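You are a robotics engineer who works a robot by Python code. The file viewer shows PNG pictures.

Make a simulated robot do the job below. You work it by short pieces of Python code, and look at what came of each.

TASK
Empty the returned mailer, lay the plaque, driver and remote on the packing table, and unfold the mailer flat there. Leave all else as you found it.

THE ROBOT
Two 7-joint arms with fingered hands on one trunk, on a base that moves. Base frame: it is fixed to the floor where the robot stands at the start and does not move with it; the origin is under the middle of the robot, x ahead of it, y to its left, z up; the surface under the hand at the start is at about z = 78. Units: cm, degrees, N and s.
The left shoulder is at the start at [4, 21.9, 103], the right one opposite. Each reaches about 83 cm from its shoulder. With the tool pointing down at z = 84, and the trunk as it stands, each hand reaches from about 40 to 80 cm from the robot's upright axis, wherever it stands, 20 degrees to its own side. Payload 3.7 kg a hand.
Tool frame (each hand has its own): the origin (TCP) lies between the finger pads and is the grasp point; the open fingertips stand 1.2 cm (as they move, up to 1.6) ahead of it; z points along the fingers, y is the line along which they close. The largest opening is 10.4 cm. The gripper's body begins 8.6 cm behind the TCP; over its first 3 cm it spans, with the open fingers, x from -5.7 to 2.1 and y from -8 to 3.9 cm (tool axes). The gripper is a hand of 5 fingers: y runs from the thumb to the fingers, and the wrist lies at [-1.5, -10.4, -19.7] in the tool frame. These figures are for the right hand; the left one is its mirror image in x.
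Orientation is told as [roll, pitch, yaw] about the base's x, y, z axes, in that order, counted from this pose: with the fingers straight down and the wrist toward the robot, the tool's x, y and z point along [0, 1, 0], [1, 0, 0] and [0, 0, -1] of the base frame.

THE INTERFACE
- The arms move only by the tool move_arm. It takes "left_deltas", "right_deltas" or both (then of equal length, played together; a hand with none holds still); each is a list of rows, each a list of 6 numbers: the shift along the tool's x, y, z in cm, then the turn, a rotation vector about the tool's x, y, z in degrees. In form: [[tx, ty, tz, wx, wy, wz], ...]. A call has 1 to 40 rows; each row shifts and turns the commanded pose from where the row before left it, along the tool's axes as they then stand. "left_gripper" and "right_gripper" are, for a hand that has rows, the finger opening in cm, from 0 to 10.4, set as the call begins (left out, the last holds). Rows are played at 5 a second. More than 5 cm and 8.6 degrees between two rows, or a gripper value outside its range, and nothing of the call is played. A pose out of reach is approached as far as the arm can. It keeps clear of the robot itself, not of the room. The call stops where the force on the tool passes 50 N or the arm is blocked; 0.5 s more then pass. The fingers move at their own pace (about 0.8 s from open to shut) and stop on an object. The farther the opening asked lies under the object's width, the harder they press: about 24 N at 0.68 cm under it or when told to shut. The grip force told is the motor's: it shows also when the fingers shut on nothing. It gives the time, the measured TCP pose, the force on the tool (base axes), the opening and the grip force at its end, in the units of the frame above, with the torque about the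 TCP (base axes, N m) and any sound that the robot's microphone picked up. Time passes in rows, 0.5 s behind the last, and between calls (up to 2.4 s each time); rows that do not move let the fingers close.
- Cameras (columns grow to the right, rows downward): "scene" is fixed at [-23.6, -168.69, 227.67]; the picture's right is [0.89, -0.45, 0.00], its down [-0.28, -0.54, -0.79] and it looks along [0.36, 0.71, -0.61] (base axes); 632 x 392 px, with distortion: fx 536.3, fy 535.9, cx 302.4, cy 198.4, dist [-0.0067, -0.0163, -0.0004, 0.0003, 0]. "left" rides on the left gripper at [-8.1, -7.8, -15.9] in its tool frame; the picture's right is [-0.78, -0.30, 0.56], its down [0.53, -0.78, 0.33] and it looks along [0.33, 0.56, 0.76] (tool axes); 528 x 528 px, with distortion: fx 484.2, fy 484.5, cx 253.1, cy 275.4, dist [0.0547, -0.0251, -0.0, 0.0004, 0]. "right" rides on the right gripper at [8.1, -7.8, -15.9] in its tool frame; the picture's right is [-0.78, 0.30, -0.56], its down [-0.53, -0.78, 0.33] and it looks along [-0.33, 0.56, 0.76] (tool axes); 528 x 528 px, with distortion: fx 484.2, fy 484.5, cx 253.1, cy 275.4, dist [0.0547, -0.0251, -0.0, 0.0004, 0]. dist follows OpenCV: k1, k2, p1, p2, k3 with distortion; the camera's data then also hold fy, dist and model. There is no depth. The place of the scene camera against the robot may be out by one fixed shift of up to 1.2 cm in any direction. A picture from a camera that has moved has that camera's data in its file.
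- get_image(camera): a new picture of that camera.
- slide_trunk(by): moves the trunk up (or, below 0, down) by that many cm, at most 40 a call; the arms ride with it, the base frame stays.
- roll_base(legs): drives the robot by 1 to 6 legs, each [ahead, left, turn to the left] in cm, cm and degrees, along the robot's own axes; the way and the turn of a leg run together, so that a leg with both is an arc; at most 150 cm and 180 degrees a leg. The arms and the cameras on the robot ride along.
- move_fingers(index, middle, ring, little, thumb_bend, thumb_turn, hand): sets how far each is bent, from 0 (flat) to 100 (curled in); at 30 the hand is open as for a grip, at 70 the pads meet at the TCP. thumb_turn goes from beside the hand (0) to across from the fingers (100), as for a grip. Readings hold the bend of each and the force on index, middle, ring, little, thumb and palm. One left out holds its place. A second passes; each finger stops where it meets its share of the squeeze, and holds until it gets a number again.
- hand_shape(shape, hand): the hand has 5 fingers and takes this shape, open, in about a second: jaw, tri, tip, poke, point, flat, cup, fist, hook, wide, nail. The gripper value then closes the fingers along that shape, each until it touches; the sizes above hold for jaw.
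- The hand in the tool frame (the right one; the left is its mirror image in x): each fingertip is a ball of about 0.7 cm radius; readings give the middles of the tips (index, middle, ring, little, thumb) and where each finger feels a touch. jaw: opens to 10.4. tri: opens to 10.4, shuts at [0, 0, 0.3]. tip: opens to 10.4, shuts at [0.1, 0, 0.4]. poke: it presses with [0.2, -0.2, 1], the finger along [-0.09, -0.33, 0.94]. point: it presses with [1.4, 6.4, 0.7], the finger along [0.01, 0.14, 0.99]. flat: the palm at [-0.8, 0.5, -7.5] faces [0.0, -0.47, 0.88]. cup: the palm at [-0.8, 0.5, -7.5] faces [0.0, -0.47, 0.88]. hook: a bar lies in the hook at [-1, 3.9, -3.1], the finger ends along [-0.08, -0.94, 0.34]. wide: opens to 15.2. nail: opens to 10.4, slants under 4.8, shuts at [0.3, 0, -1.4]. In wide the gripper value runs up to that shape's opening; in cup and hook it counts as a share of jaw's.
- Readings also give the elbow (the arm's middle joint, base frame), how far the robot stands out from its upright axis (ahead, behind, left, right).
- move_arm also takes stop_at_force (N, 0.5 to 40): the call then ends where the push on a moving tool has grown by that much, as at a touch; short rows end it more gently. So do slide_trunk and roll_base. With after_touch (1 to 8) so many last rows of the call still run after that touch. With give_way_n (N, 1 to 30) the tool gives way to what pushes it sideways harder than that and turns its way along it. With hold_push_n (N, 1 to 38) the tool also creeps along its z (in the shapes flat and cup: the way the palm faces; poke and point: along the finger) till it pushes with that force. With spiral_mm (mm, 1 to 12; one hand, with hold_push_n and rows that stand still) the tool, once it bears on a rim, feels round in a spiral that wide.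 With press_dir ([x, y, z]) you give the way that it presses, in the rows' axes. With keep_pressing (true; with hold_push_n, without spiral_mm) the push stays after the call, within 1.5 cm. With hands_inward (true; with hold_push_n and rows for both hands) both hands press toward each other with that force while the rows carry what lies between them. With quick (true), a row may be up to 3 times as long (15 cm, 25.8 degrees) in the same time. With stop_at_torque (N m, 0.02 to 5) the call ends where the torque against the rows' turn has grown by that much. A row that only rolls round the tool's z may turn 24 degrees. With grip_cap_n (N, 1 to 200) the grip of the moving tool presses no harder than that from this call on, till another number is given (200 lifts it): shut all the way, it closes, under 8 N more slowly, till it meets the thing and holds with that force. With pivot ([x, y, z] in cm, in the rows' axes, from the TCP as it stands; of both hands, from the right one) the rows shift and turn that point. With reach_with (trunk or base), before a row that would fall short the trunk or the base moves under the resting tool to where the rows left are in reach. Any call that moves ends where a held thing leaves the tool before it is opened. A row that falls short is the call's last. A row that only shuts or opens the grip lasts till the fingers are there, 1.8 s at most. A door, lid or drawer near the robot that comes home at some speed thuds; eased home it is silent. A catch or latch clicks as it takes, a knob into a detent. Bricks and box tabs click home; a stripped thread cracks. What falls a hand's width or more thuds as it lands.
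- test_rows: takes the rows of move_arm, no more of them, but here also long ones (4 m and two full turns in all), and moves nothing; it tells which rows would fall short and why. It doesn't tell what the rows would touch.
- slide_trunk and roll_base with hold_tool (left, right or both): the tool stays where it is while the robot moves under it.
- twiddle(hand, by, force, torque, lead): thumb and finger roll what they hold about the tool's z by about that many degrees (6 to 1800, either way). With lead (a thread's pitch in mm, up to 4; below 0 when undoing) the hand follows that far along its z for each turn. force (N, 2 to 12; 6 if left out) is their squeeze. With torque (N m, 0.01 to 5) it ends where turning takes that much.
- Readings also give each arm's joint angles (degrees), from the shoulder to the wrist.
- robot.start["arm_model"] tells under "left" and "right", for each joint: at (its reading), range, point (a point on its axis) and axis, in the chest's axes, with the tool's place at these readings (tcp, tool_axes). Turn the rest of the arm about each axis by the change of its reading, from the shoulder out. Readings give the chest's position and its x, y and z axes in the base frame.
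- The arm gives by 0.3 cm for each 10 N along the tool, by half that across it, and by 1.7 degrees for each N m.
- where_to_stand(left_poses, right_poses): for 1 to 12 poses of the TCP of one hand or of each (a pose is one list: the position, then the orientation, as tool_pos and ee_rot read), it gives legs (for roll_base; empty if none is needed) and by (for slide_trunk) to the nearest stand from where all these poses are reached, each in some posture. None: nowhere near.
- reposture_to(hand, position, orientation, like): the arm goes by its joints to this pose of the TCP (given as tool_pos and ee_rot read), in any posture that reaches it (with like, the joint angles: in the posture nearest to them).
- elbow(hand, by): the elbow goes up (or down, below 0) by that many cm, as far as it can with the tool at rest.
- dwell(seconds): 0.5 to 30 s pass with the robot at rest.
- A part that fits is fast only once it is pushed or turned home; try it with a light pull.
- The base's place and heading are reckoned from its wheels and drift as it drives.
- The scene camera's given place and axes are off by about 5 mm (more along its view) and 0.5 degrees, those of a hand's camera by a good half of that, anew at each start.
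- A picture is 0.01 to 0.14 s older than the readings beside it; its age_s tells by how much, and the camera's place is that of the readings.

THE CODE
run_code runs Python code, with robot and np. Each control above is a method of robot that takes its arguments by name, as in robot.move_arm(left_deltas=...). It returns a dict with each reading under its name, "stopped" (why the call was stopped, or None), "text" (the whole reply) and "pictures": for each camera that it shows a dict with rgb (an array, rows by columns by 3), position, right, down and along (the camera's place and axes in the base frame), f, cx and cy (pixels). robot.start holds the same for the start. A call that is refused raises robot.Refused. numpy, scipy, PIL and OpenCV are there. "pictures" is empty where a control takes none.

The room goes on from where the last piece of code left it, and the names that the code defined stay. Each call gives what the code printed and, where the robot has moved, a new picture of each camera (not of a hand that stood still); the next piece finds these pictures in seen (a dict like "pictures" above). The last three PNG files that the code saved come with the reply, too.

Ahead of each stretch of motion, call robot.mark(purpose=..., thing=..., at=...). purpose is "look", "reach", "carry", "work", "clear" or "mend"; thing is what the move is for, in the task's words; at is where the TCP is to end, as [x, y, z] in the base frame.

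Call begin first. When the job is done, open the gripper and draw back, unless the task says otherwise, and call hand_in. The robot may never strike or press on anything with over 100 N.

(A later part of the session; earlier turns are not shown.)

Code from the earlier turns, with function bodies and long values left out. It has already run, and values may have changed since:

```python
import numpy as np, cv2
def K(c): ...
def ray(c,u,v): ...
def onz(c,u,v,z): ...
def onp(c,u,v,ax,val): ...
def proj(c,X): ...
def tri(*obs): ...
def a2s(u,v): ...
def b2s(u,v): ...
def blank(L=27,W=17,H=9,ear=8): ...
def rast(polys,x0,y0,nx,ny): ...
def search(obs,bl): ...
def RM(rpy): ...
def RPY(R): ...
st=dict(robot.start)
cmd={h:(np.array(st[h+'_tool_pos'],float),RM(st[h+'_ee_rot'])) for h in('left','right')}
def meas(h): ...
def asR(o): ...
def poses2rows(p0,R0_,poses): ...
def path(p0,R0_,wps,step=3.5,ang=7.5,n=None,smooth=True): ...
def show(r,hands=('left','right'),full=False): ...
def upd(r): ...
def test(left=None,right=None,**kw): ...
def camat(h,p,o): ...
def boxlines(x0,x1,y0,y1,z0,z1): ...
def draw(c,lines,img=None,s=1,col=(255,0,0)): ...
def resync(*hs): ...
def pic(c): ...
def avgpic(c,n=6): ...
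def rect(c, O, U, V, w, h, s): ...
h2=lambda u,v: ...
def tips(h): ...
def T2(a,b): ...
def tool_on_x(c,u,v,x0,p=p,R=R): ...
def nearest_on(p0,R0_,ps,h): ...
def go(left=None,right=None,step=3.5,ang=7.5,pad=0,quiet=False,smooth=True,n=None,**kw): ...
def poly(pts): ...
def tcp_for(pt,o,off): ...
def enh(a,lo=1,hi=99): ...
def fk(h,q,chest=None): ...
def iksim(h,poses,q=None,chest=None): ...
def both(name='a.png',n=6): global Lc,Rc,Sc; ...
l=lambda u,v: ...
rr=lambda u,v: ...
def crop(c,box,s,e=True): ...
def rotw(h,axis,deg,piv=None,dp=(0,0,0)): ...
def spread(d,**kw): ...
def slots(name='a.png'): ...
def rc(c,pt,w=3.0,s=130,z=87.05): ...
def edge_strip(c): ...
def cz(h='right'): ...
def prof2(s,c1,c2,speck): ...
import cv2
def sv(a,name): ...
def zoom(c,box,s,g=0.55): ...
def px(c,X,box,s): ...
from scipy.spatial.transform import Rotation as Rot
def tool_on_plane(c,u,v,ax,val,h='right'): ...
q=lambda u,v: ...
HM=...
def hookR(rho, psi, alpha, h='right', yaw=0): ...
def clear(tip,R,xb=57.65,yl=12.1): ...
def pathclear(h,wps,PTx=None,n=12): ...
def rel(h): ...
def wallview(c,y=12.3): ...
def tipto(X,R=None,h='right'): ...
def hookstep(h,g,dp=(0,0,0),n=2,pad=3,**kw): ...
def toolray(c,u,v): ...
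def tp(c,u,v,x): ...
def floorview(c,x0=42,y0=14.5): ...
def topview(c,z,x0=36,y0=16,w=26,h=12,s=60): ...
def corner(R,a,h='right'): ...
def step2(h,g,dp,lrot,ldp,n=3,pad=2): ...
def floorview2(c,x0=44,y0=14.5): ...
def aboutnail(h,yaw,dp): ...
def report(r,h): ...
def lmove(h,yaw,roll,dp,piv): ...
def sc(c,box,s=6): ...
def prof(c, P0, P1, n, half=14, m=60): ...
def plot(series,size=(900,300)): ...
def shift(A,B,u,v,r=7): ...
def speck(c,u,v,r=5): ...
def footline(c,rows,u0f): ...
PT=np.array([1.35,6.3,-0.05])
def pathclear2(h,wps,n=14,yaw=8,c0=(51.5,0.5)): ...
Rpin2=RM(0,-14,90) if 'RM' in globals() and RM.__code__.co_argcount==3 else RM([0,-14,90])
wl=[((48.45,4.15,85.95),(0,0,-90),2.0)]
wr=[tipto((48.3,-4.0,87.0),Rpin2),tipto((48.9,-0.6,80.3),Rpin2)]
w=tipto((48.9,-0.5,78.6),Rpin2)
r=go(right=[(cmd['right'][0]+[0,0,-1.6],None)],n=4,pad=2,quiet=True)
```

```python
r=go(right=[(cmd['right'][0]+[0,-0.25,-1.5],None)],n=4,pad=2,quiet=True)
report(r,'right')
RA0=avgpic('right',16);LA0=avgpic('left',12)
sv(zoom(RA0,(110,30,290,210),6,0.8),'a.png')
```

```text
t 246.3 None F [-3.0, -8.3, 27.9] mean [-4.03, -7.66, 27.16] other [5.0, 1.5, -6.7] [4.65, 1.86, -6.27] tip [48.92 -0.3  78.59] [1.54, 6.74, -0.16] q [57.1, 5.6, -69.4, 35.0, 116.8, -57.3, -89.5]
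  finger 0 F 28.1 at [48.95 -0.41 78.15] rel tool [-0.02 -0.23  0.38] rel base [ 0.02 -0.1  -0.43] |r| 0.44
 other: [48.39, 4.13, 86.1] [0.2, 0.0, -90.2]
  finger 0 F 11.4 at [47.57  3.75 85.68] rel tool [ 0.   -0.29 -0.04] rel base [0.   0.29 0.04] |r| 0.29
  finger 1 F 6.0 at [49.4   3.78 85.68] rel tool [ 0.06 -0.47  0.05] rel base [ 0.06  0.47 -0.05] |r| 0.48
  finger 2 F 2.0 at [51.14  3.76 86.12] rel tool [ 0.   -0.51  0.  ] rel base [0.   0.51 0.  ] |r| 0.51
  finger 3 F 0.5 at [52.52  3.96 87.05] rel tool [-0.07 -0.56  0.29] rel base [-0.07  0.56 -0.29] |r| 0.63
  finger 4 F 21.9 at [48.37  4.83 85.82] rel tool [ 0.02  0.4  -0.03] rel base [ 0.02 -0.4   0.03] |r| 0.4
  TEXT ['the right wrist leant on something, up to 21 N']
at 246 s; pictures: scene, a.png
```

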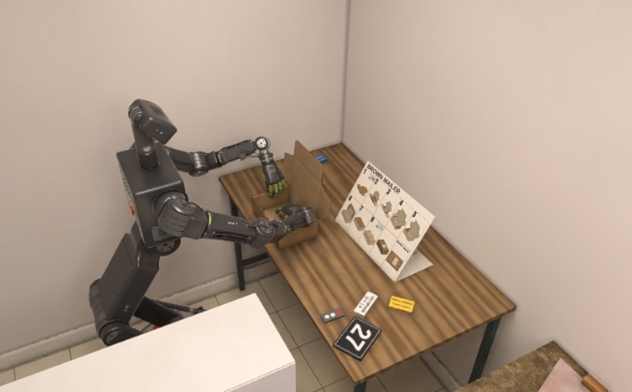

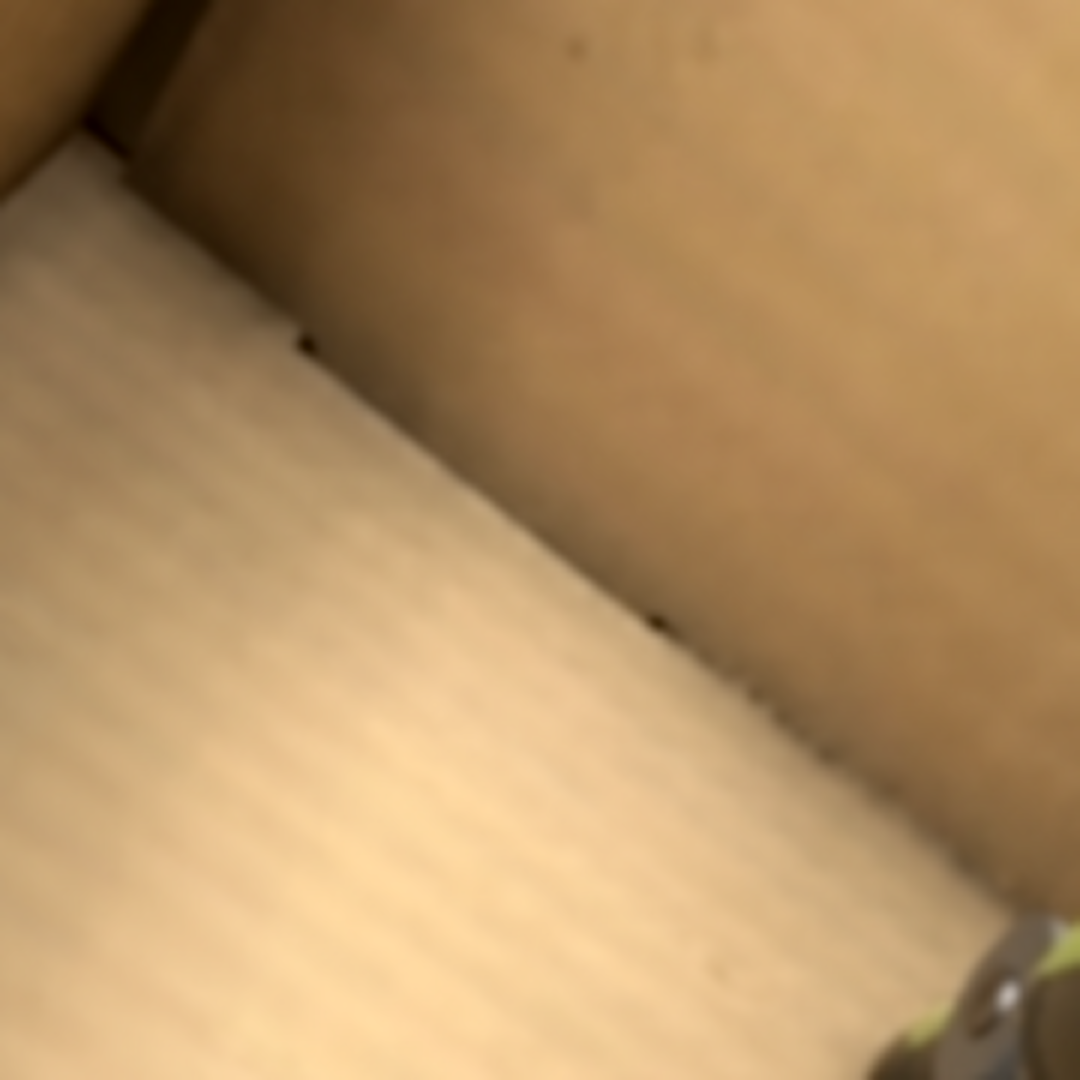

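```python
p,R=meas('right');print(p,RPY(R),cmd['right'][0],RPY(cmd['right'][1]))
for k in('wrist','cam','palmL2','tC','mcp','mM','pip'):print(k,(p+R@np.array(HM[k][0])).round(1),HM[k][1])
print(st['right_elbow'],st['right_ft_torque'])
sv(zoom(avgpic('scene',12),(230,140,350,260),8,0.8),'a.png')
```

```text
[50.51 -6.66 76.37] [ -0.3 -17.9  90.4] [50.25 -6.85 73.93] [  0. -14.  90.]
wrist [ 52.  -22.6  91.9] 4.2
cam [ 42.4 -19.   89.1] 2.8
palmL2 [ 54.  -17.3  89.8] 2.2
tC [ 50.2 -14.   84.5] 2.2
mcp [49.3 -6.5 85.3] 1.15
mM [51.5 -6.5 85.4] 1.15
pip [49.2 -3.  82.2] 0.92
[27.02, -34.37, 101.61] [1.93, 0.34, 0.38]
at 246 s; pictures: a.png
```

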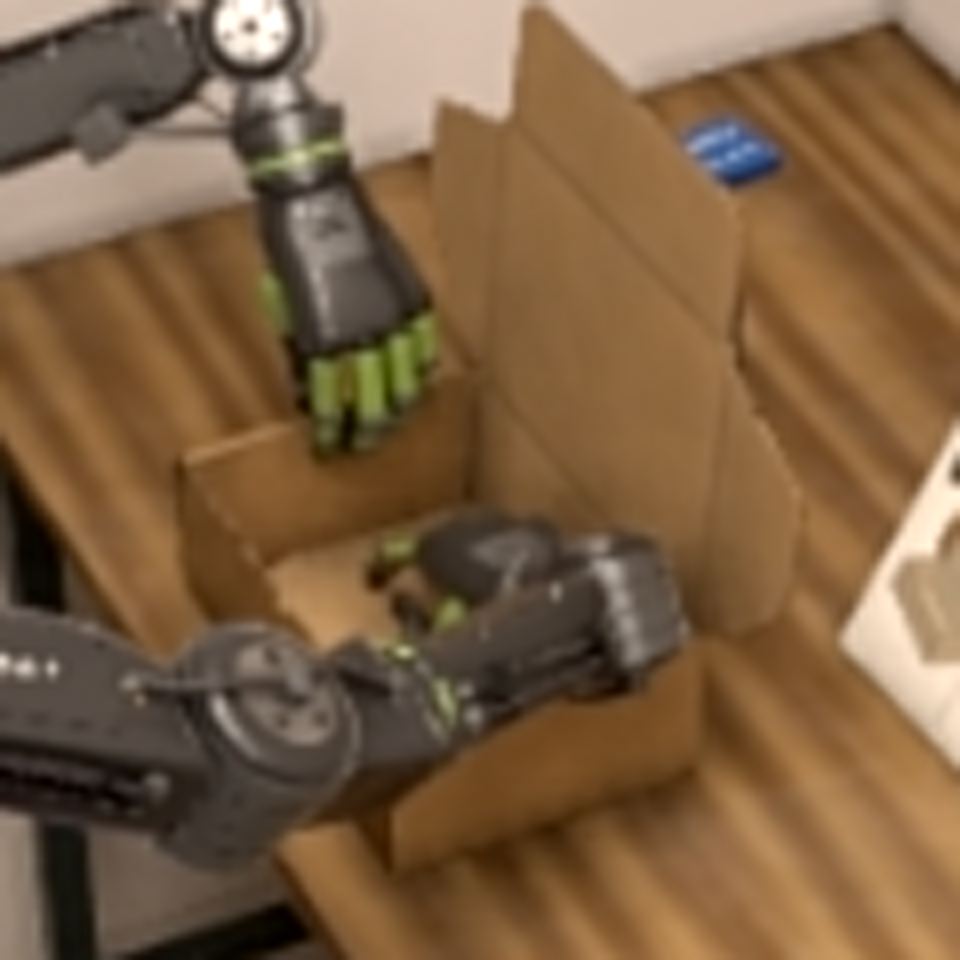

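```python
p,R=cmd['right'];tipc=p+R@PT
Rn=Rot.from_euler('x',-10,degrees=True).as_matrix()@R
w=tipto(tipc+[0,0,0.2],Rn);print(RPY(Rn),w[0])
robot.mark(purpose='mend',thing='mailer floor',at=list(w[0].round(1)))
r=go(right=[w],n=4,pad=2,quiet=True)
report(r,'right');print(r['right_ee_rot'])
RA0=avgpic('right',16);LA0=avgpic('left',12)
sv(np.hstack([LA0['rgb'],RA0['rgb']]),'a.png')
```

```text
[ 0. -4. 90.] [50.25 -7.03 75.21]
t 248.0 None F [-2.8, -3.1, 34.7] mean [-3.59, -3.82, 34.44] other [2.7, 1.1, -6.2] [2.69, 2.03, -5.85] tip [48.95 -0.15 78.7 ] [1.35, 6.35, -0.03] q [62.5, 7.4, -79.6, 43.4, 112.3, -53.6, -74.6]
  finger 0 F 34.7 at [48.66  0.23 78.2 ] rel tool [0.29 0.3  0.55] rel base [-0.29  0.38 -0.5 ] |r| 0.69
 other: [48.41, 4.12, 86.1] [0.1, 0.0, -90.2]
  finger 0 F 11.7 at [47.69  3.87 85.68] rel tool [ 0.02 -0.46  0.06] rel base [ 0.02  0.46 -0.06] |r| 0.46
  finger 1 F 6.0 at [49.52  3.81 85.7 ] rel tool [ 0.16 -0.51  0.03] rel base [ 0.16  0.51 -0.03] |r| 0.54
  finger 2 F 2.0 at [51.17  3.81 86.1 ] rel tool [ 0.01 -0.57  0.01] rel base [ 0.01  0.57 -0.01] |r| 0.57
  finger 3 F 0.5 at [52.55  3.88 87.16] rel tool [ 0.03 -0.38  0.18] rel base [ 0.03  0.38 -0.18] |r| 0.42
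  finger 4 F 21.8 at [48.35  4.81 85.83] rel tool [ 0.09  0.4  -0.06] rel base [ 0.09 -0.4   0.06] |r| 0.41
  TEXT ['the right wrist leant on something, up to 20 N']
[0.3, -8.9, 90.1]
at 248 s; pictures: scene, right, a.png
```

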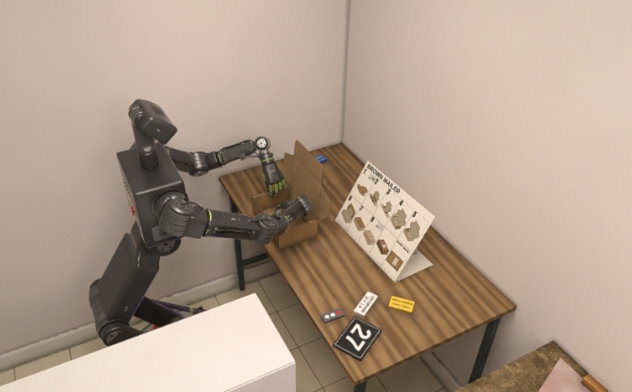

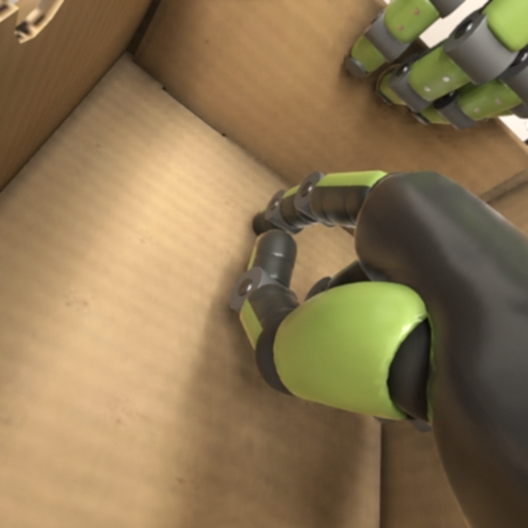

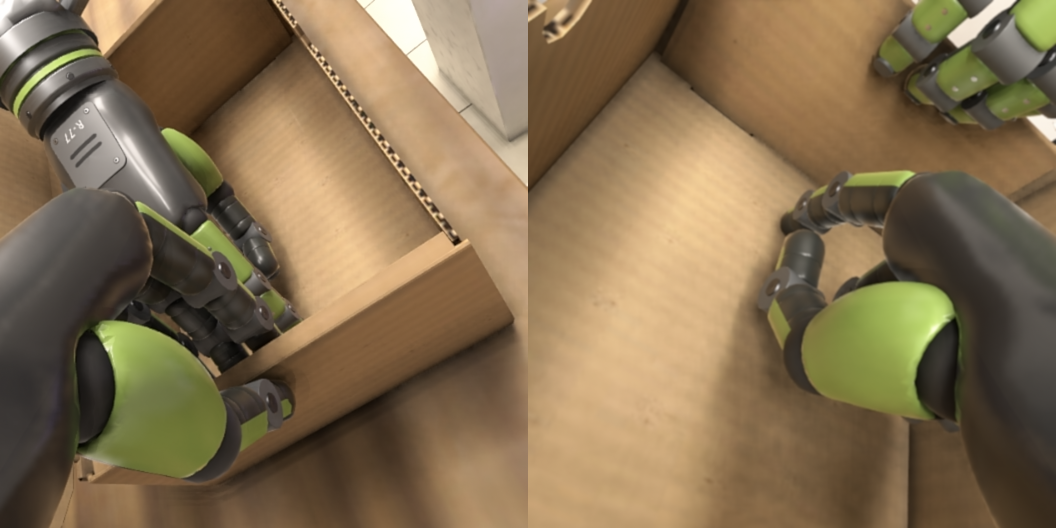

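```python
robot.mark(purpose='work',thing='mailer side wall',at=[48.45,4.15,87.0])
r=go(left=[(cmd['left'][0]+[0,0,1.0],None)],n=4,pad=2,quiet=True)
report(r,'left')
RA1=avgpic('right',16);LA1=avgpic('left',12)
sv(np.hstack([zoom(RA0,(110,20,260,170),6,0.8),zoom(RA1,(110,20,260,170),6,0.8)]),'a.png')
sv(np.hstack([zoom(LA0,(400,200,500,300),8,0.8),zoom(LA1,(400,200,500,300),8,0.8)]),'b.png')
```

```text
t 249.6 None F [5.7, 0.8, -19.6] mean [5.45, 0.9, -20.1] other [-3.2, -2.9, 36.0] [-4.0, -3.33, 35.94] tip [47.49  3.5  85.75] [-0.95, 0.68, 0.42] q [45.2, 22.7, -27.1, 73.4, 71.2, -93.7, -65.5]
  finger 0 F 10.4 at [47.55  3.93 85.79] rel tool [ 0.06 -0.43 -0.04] rel base [0.06 0.43 0.04] |r| 0.44
  finger 1 F 5.1 at [49.45  3.89 85.72] rel tool [ 0.06 -0.53  0.08] rel base [ 0.06  0.53 -0.08] |r| 0.54
  finger 2 F 2.5 at [51.11  3.91 86.18] rel tool [-0.08 -0.61 -0.01] rel base [-0.08  0.61  0.01] |r| 0.62
  finger 4 F 19.0 at [48.48  4.93 85.91] rel tool [ 0.03  0.5  -0.03] rel base [ 0.03 -0.5   0.03] |r| 0.5
 other: [50.22, -6.58, 77.73] [0.4, -9.0, 90.0]
  finger 0 F 35.6 at [48.55 -0.06 78.24] rel tool [0.24 0.32 0.5 ] rel base [-0.24  0.39 -0.44] |r| 0.64
at 250 s; pictures: scene, right, a.png, b.png
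```

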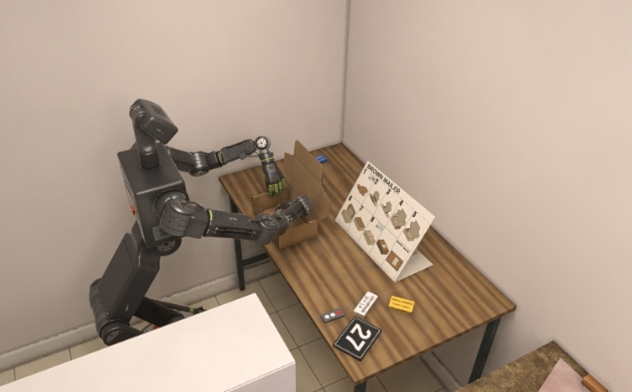

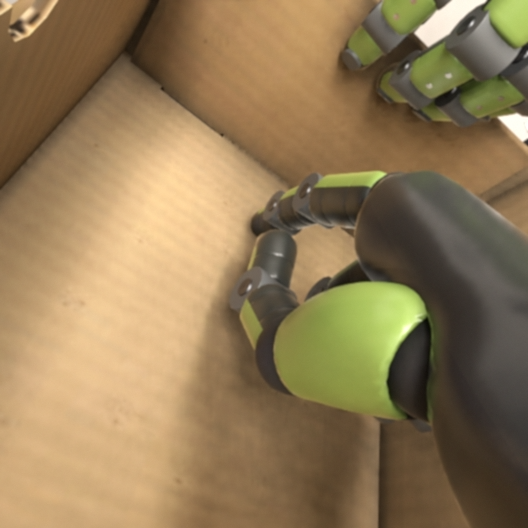

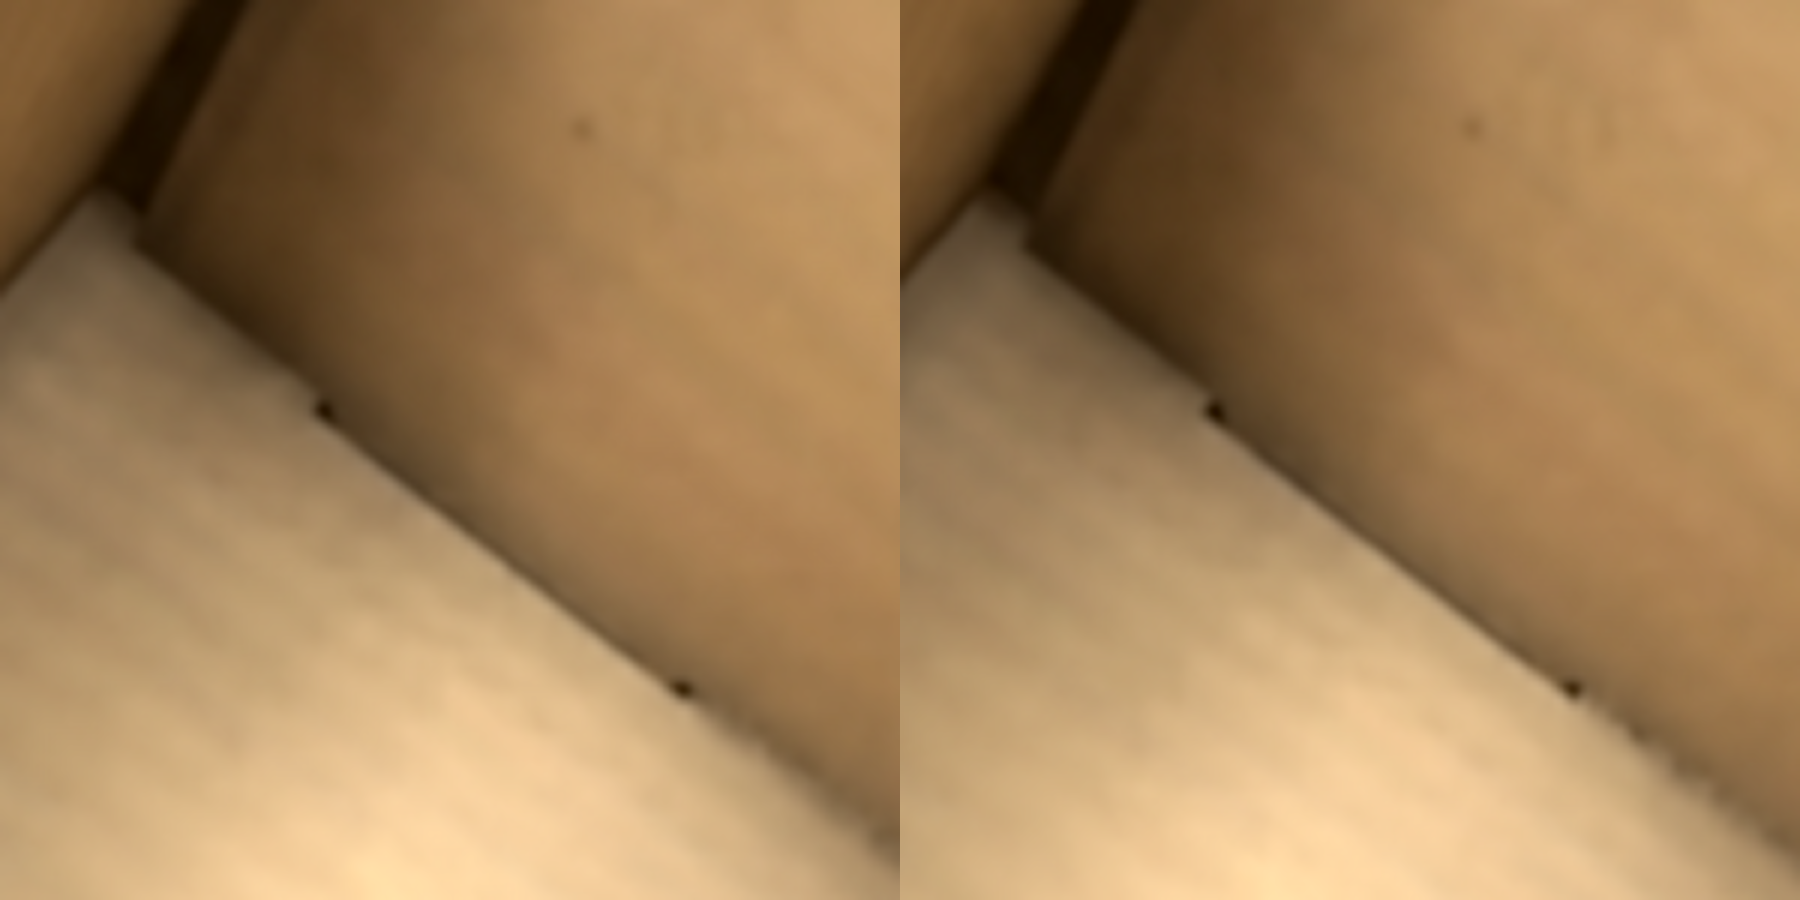

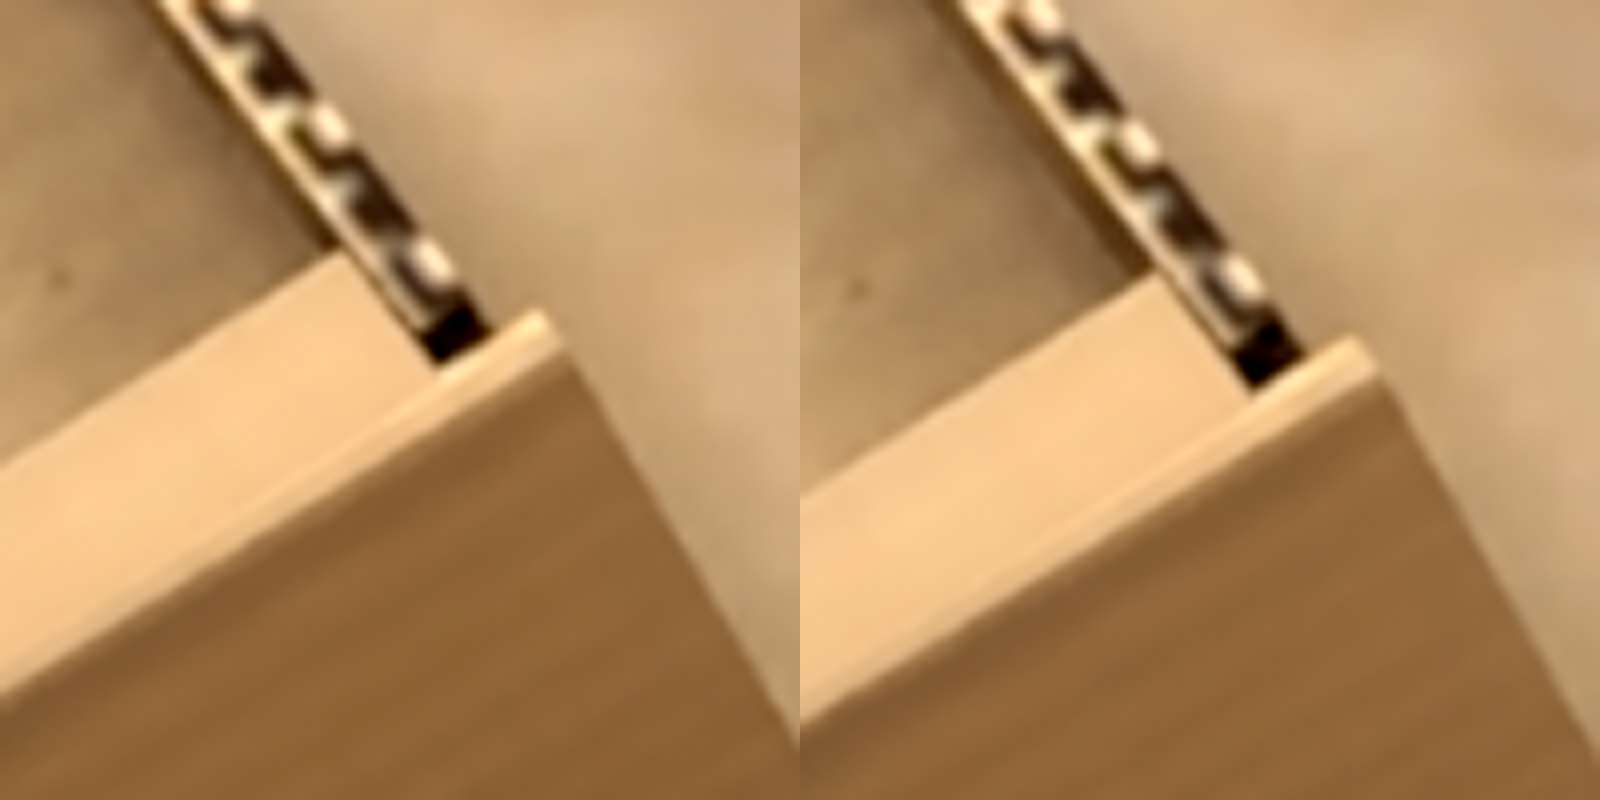

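```python
def feats(c,g=((207,41),(164,88),(224,135))):
    return np.array([speck(c,u,v,4) for u,v in g])
r=go(left=[(cmd['left'][0]+[0,0,0.6],None)],n=3,pad=2,quiet=True)
report(r,'left')
RA2=avgpic('right',16);LA2=avgpic('left',12)
for c in(RA0,RA1,RA2):
    f=feats(c);print(f.round(2).tolist(),(f[0]-f[1]).round(2),(f[2]-f[1]).round(2))
sv(np.hstack([zoom(RA1,(110,20,260,170),6,0.8),zoom(RA2,(110,20,260,170),6,0.8)]),'a.png')
```

```text
t 250.7 None F [5.0, 0.8, -22.5] mean [4.54, 0.68, -22.72] other [-4.9, -3.6, 34.5] [-4.12, -3.08, 35.6] tip [47.3   3.42 86.27] [-0.88, 0.79, 0.4] q [45.3, 22.8, -27.0, 73.9, 71.4, -94.2, -64.9]
  finger 0 F 10.1 at [47.22  3.96 86.26] rel tool [-0.08 -0.54  0.01] rel base [-0.08  0.54 -0.01] |r| 0.55
  finger 1 F 5.4 at [49.29  3.86 86.28] rel tool [-0.1  -0.37 -0.05] rel base [-0.1   0.37  0.05] |r| 0.39
  finger 2 F 2.7 at [50.82  3.8  86.71] rel tool [-0.11 -0.46 -0.04] rel base [-0.11  0.46  0.04] |r| 0.47
  finger 4 F 18.5 at [48.16  4.87 86.32] rel tool [0.01 0.41 0.07] rel base [ 0.01 -0.41 -0.07] |r| 0.42
 other: [50.21, -6.57, 77.73] [0.4, -9.0, 90.0]
  finger 0 F 35.7 at [48.52 -0.06 78.25] rel tool [0.26 0.31 0.49] rel base [-0.26  0.38 -0.43] |r| 0.64
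[[206.55, 41.25], [163.75, 88.15], [223.35, 134.45]] [ 42.8 -46.9] [59.6 46.3]
[[204.95, 40.85], [162.35, 88.45], [221.55, 134.25]] [ 42.6 -47.6] [59.2 45.8]
[[205.15, 41.25], [162.35, 88.55], [221.55, 134.45]] [ 42.8 -47.3] [59.2 45.9]
at 251 s; pictures: scene, left, a.png
```

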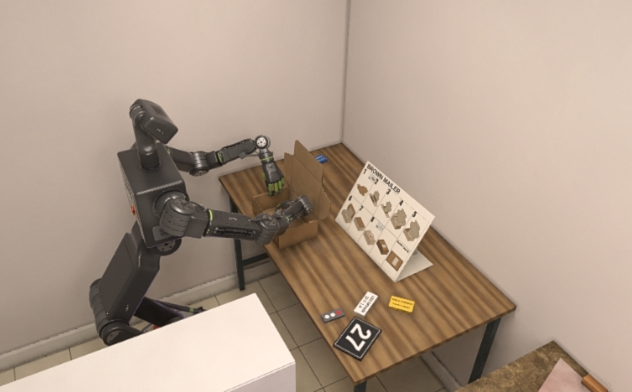

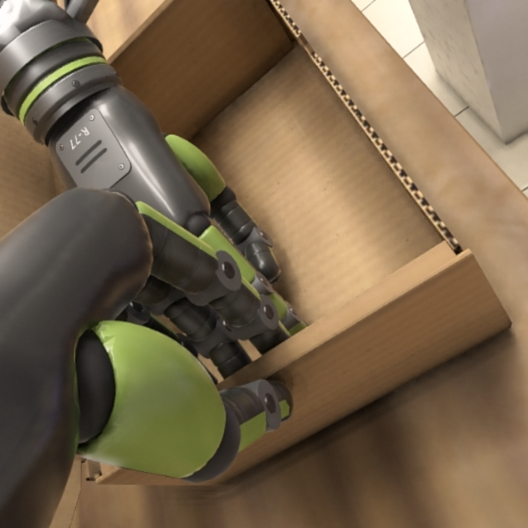

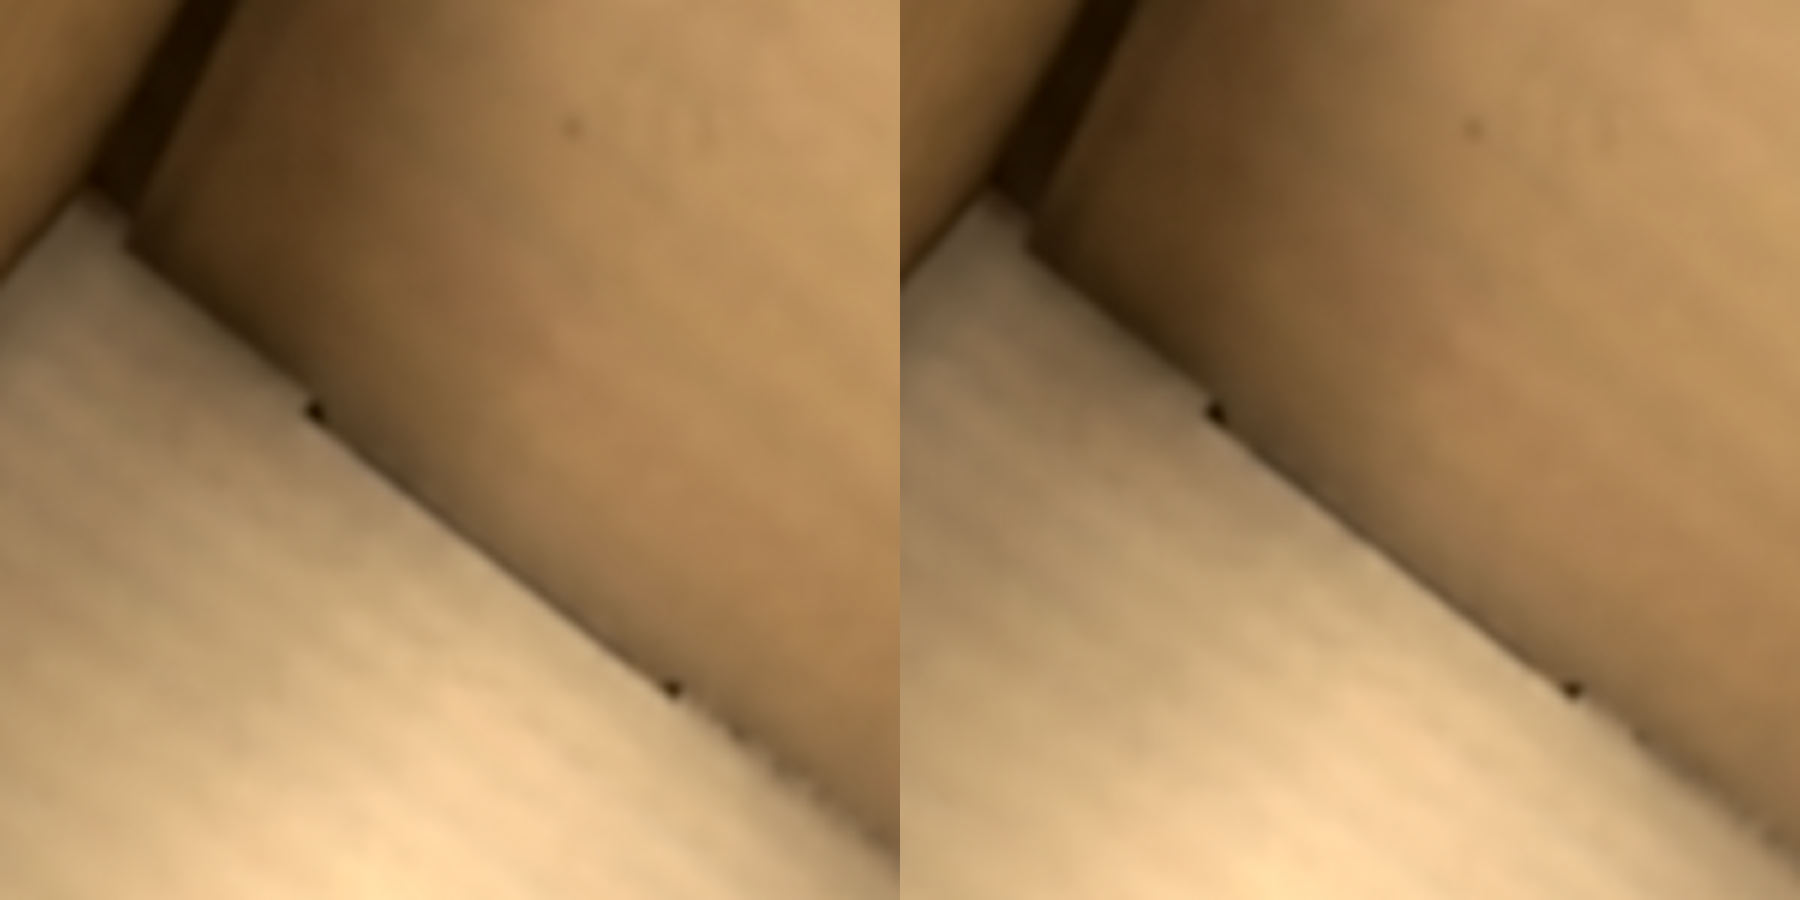

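```python
robot.mark(purpose='work',thing='mailer side wall',at=[48.45,5.9,87.0])
r=go(left=[(cmd['left'][0]+[0,1.6,-0.6],None)],n=4,pad=2,quiet=True)
report(r,'left');print(r['left_tool_pos'],r['left_ee_rot'])
RA3=avgpic('right',16);LA3=avgpic('left',12)
for c in(RA2,RA3):
    f=feats(c);print(f.round(2).tolist(),(f[0]-f[1]).round(2),(f[2]-f[1]).round(2))
sv(np.hstack([zoom(RA2,(110,20,260,170),6,0.8),zoom(RA3,(110,20,260,170),6,0.8)]),'a.png')
```

```text
t 252.1 None F [2.0, -9.4, -13.1] mean [2.52, -10.2, -13.33] other [-2.1, 4.0, 30.3] [-2.73, 4.46, 30.44] tip [47.2   4.1  86.13] [-1.0, 0.97, 0.47] q [45.1, 23.9, -26.3, 73.3, 72.5, -94.4, -66.6]
  finger 0 F 15.0 at [47.25  4.52 85.98] rel tool [ 0.04 -0.42  0.14] rel base [ 0.04  0.42 -0.14] |r| 0.44
  finger 1 F 7.7 at [49.27  4.61 86.09] rel tool [-0.03 -0.57 -0.05] rel base [-0.03  0.57  0.05] |r| 0.57
  finger 2 F 4.4 at [50.95  4.62 86.52] rel tool [-0.08 -0.55  0.01] rel base [-0.08  0.55 -0.01] |r| 0.56
  finger 4 F 17.1 at [48.23  5.53 86.35] rel tool [0.   0.49 0.02] rel base [-0.   -0.49 -0.02] |r| 0.49
 other: [50.16, -6.22, 77.49] [0.2, -8.5, 89.8]
  finger 0 F 30.3 at [48.74  0.59 78.34] rel tool [0.24 0.18 0.41] rel base [-0.24  0.24 -0.38] |r| 0.51
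[48.21, 5.07, 86.59] [0.0, -0.4, -90.4]
[[205.15, 41.25], [162.35, 88.55], [221.55, 134.45]] [ 42.8 -47.3] [59.2 45.9]
[[207.55, 45.35], [159.65, 92.35], [222.65, 130.65]] [ 47.9 -47. ] [63.  38.3]
at 252 s; pictures: scene, left, a.png
```

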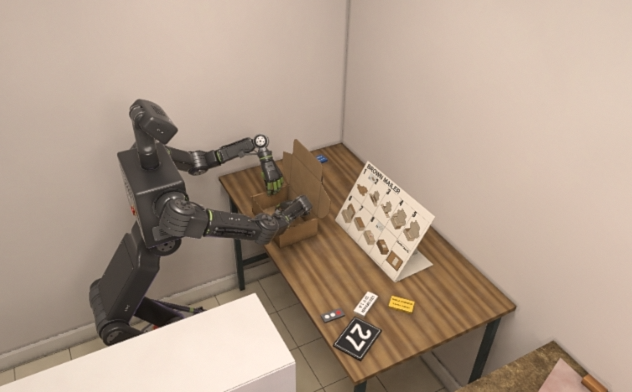

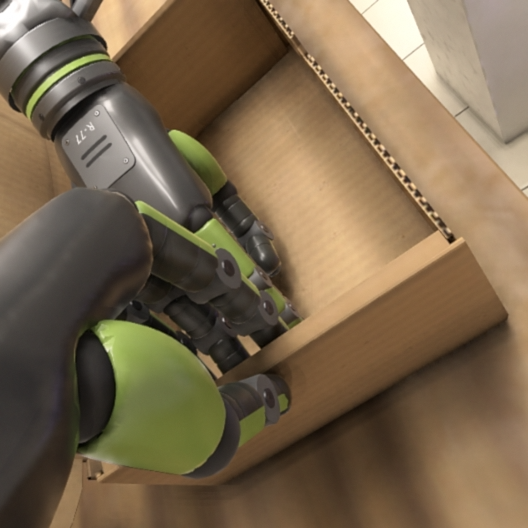

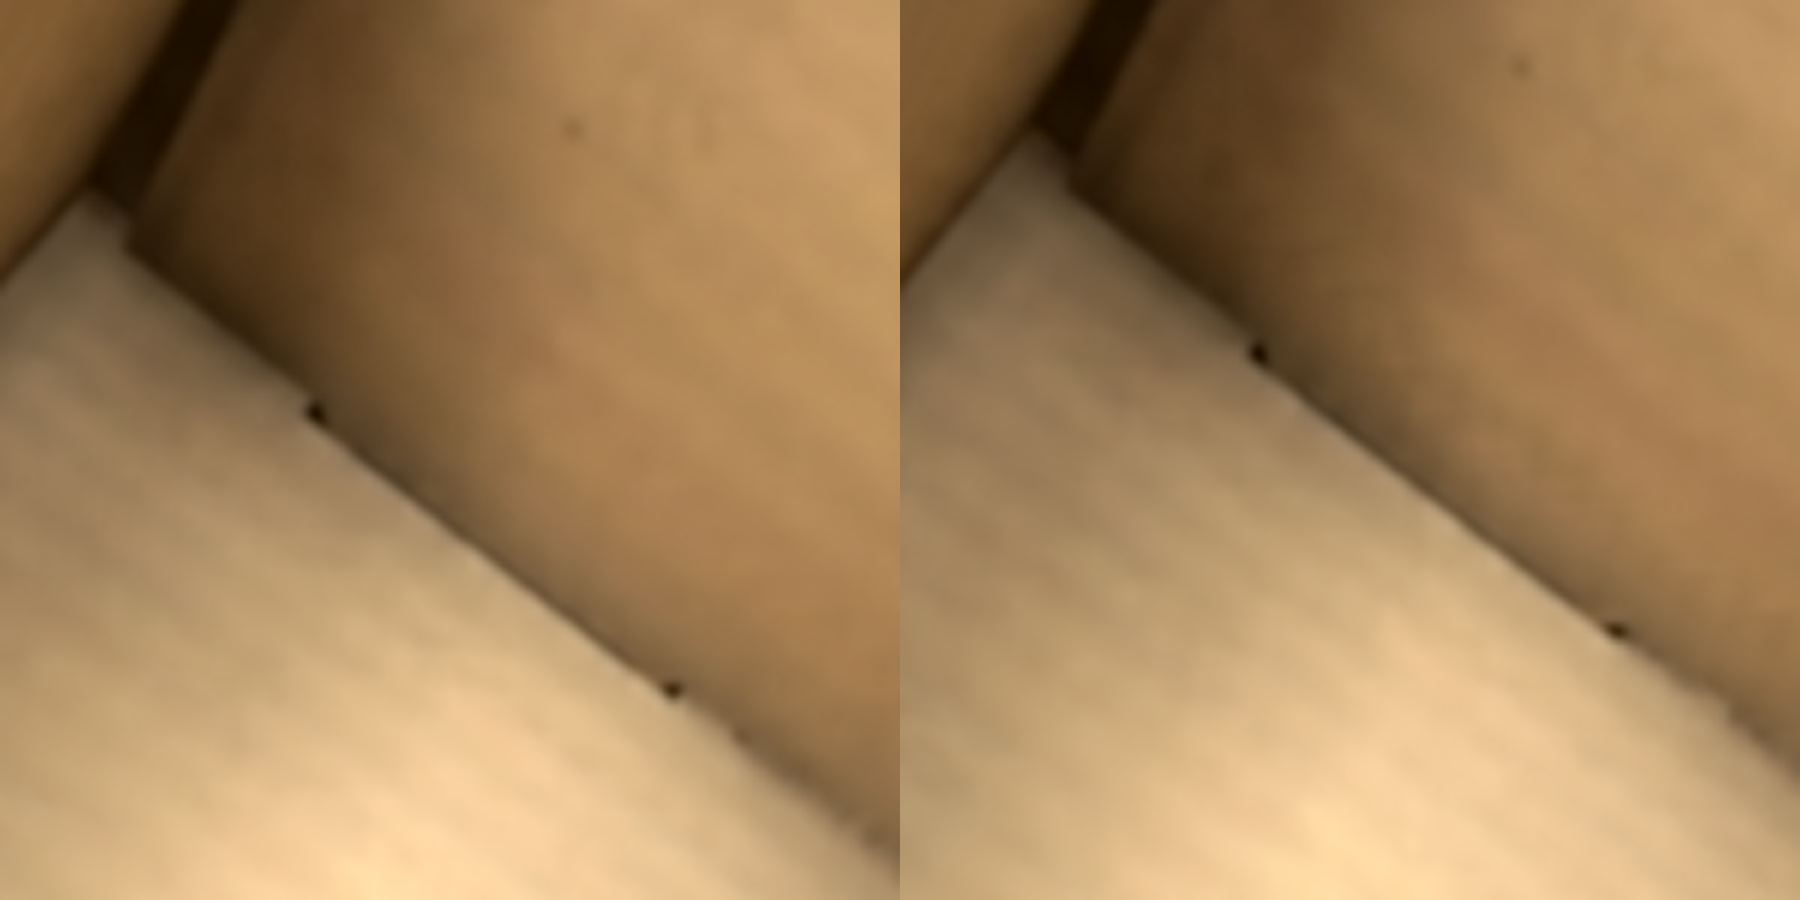

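```python
sv(np.hstack([zoom(LA2,(415,215,485,285),12,0.8),zoom(LA3,(415,205,485,275),12,0.8)]),'b.png')
def ecc(A,B,mask,mode=cv2.MOTION_HOMOGRAPHY,init=(0,0)):
    f=lambda c:(lambda g:cv2.GaussianBlur(g,(0,0),.8)/cv2.GaussianBlur(g,(0,0),5))(np.asarray(c['rgb'],np.float32).mean(2))
    a,b=f(A),f(B)
    W=np.eye(3,dtype=np.float32) if mode==cv2.MOTION_HOMOGRAPHY else np.eye(2,3,dtype=np.float32)
    W[0,2],W[1,2]=init
    cc,W=cv2.findTransformECC(a,b,W,mode,(3,200,1e-7),mask,1)
    return cc,W
f2=feats(RA2);f3=feats(RA3,((253,31),(170,79),(229,125))) 
f3=np.array([speck(RA3,u,v,4) for u,v in((213,31),(169,79),(229,125))])
print(f2,f3)
for c,f in((RA2,f2),(RA3,f3)):
    a=onz(c,*f[1],78.2);b=onz(c,*f[2],78.2);d=(b-a)/np.linalg.norm(b-a);nrm=np.array([-d[1],d[0],0])
    o,dd=ray(c,*f[0]);t=((a-o)@nrm)/(dd@nrm);X=o+t*dd
    print(a.round(2),b.round(2),'speck along',((X-a)@d).round(3),'z',X[2].round(3),'view slope',(dd[2]/(dd@nrm)).round(2))
```

```text
[[205.15  41.25]
 [162.35  88.55]
 [221.55 134.45]] [[213.05  30.55]
 [169.45  78.65]
 [229.15 124.65]]
[41.84  4.68 78.2 ] [45.38  4.75 78.2 ] speck along 0.422 z 81.49 view slope -0.51
[41.77  4.84 78.2 ] [45.28  4.99 78.2 ] speck along 0.417 z 81.436 view slope -0.5
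at 252 s; pictures: b.png
```

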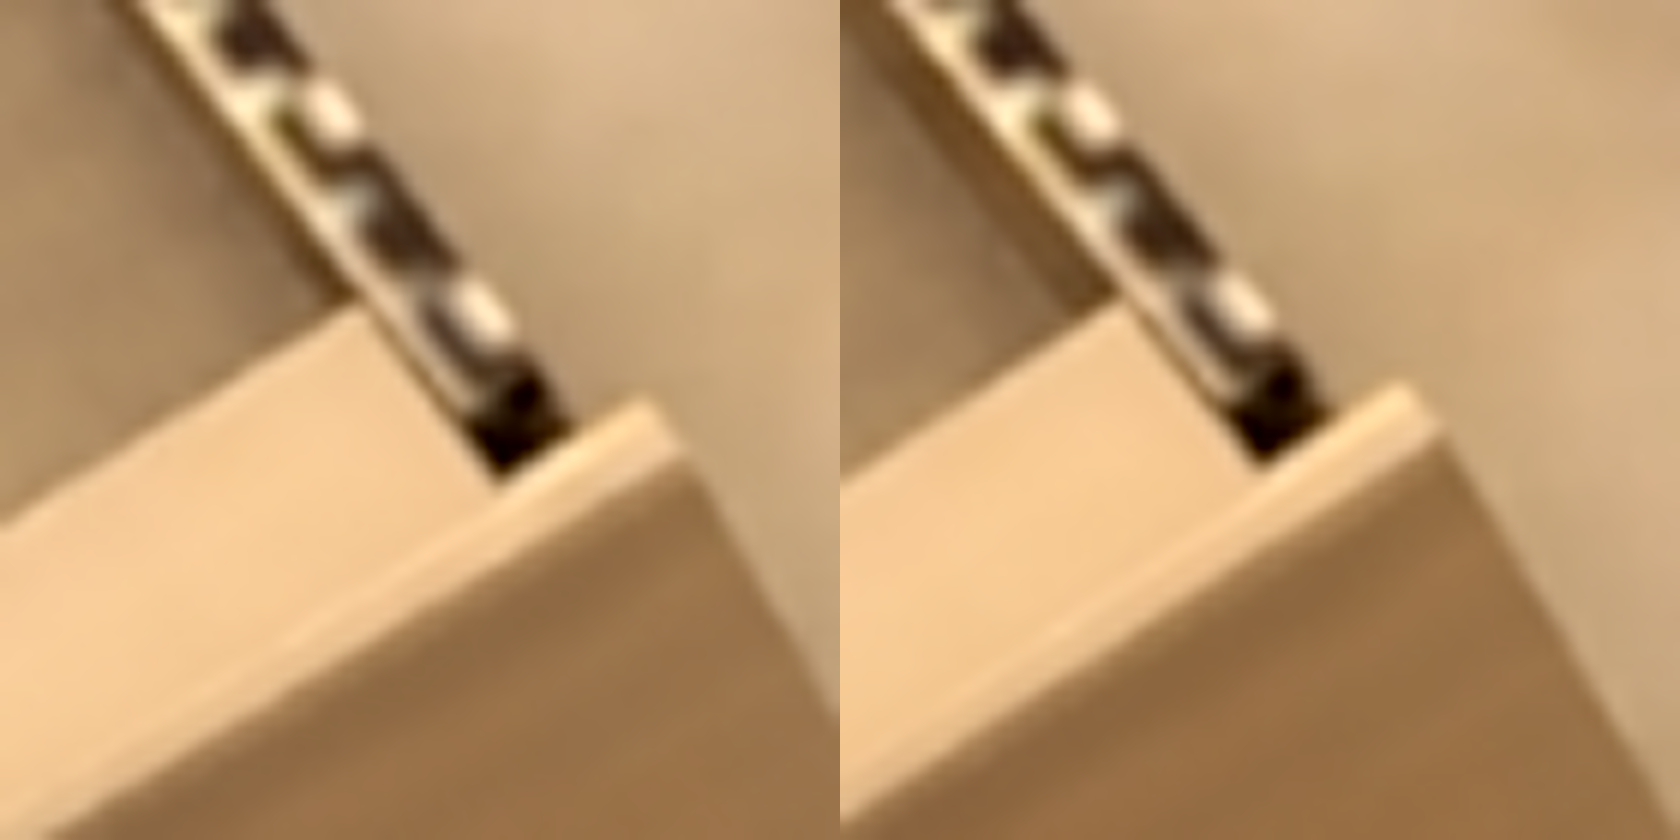

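```python
robot.mark(purpose='work',thing='mailer side wall',at=[48.45,1.6,86.0])
r=go(left=[(cmd['left'][0]+[0,-4.2,-0.9],None)],n=8,pad=2,quiet=True)
report(r,'left');print(r['left_tool_pos'],r['left_ee_rot'])
RA4=avgpic('right',16);LA4=avgpic('left',12)
sv(np.hstack([zoom(RA3,(110,20,260,170),6,0.8),zoom(RA4,(90,40,240,190),6,0.8)]),'a.png')
sv(np.hstack([zoom(LA3,(400,190,500,290),9,0.8),zoom(LA4,(400,190,500,290),9,0.8)]),'b.png')
```

```text
t 254.6 None F [-1.4, 21.6, 3.9] mean [-0.71, 22.28, 3.71] other [-0.8, -9.2, 40.0] [-0.71, -8.17, 40.09] tip [47.87  2.61 86.37] [-0.32, 0.16, 0.05] q [45.7, 20.9, -28.2, 73.7, 69.5, -93.0, -63.4]
  finger 0 F 6.2 at [47.92  2.94 86.17] rel tool [ 0.05 -0.33  0.2 ] rel base [ 0.05  0.33 -0.2 ] |r| 0.39
  finger 1 F 2.3 at [49.06  3.01 86.26] rel tool [-0.14 -0.51  0.01] rel base [-0.14  0.51 -0.  ] |r| 0.53
  finger 4 F 30.9 at [48.28  3.92 86.1 ] rel tool [ 0.04  0.55 -0.08] rel base [ 0.04 -0.55  0.07] |r| 0.56
 other: [50.26, -6.59, 78.14] [0.2, -9.2, 89.8]
  finger 0 F 40.1 at [48.59 -0.67 78.33] rel tool [0.36 0.39 0.56] rel base [-0.36  0.48 -0.49] |r| 0.77
[48.19, 2.77, 86.42] [0.5, 0.7, -89.8]
at 255 s; pictures: scene, right, left, a.png, b.png
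```

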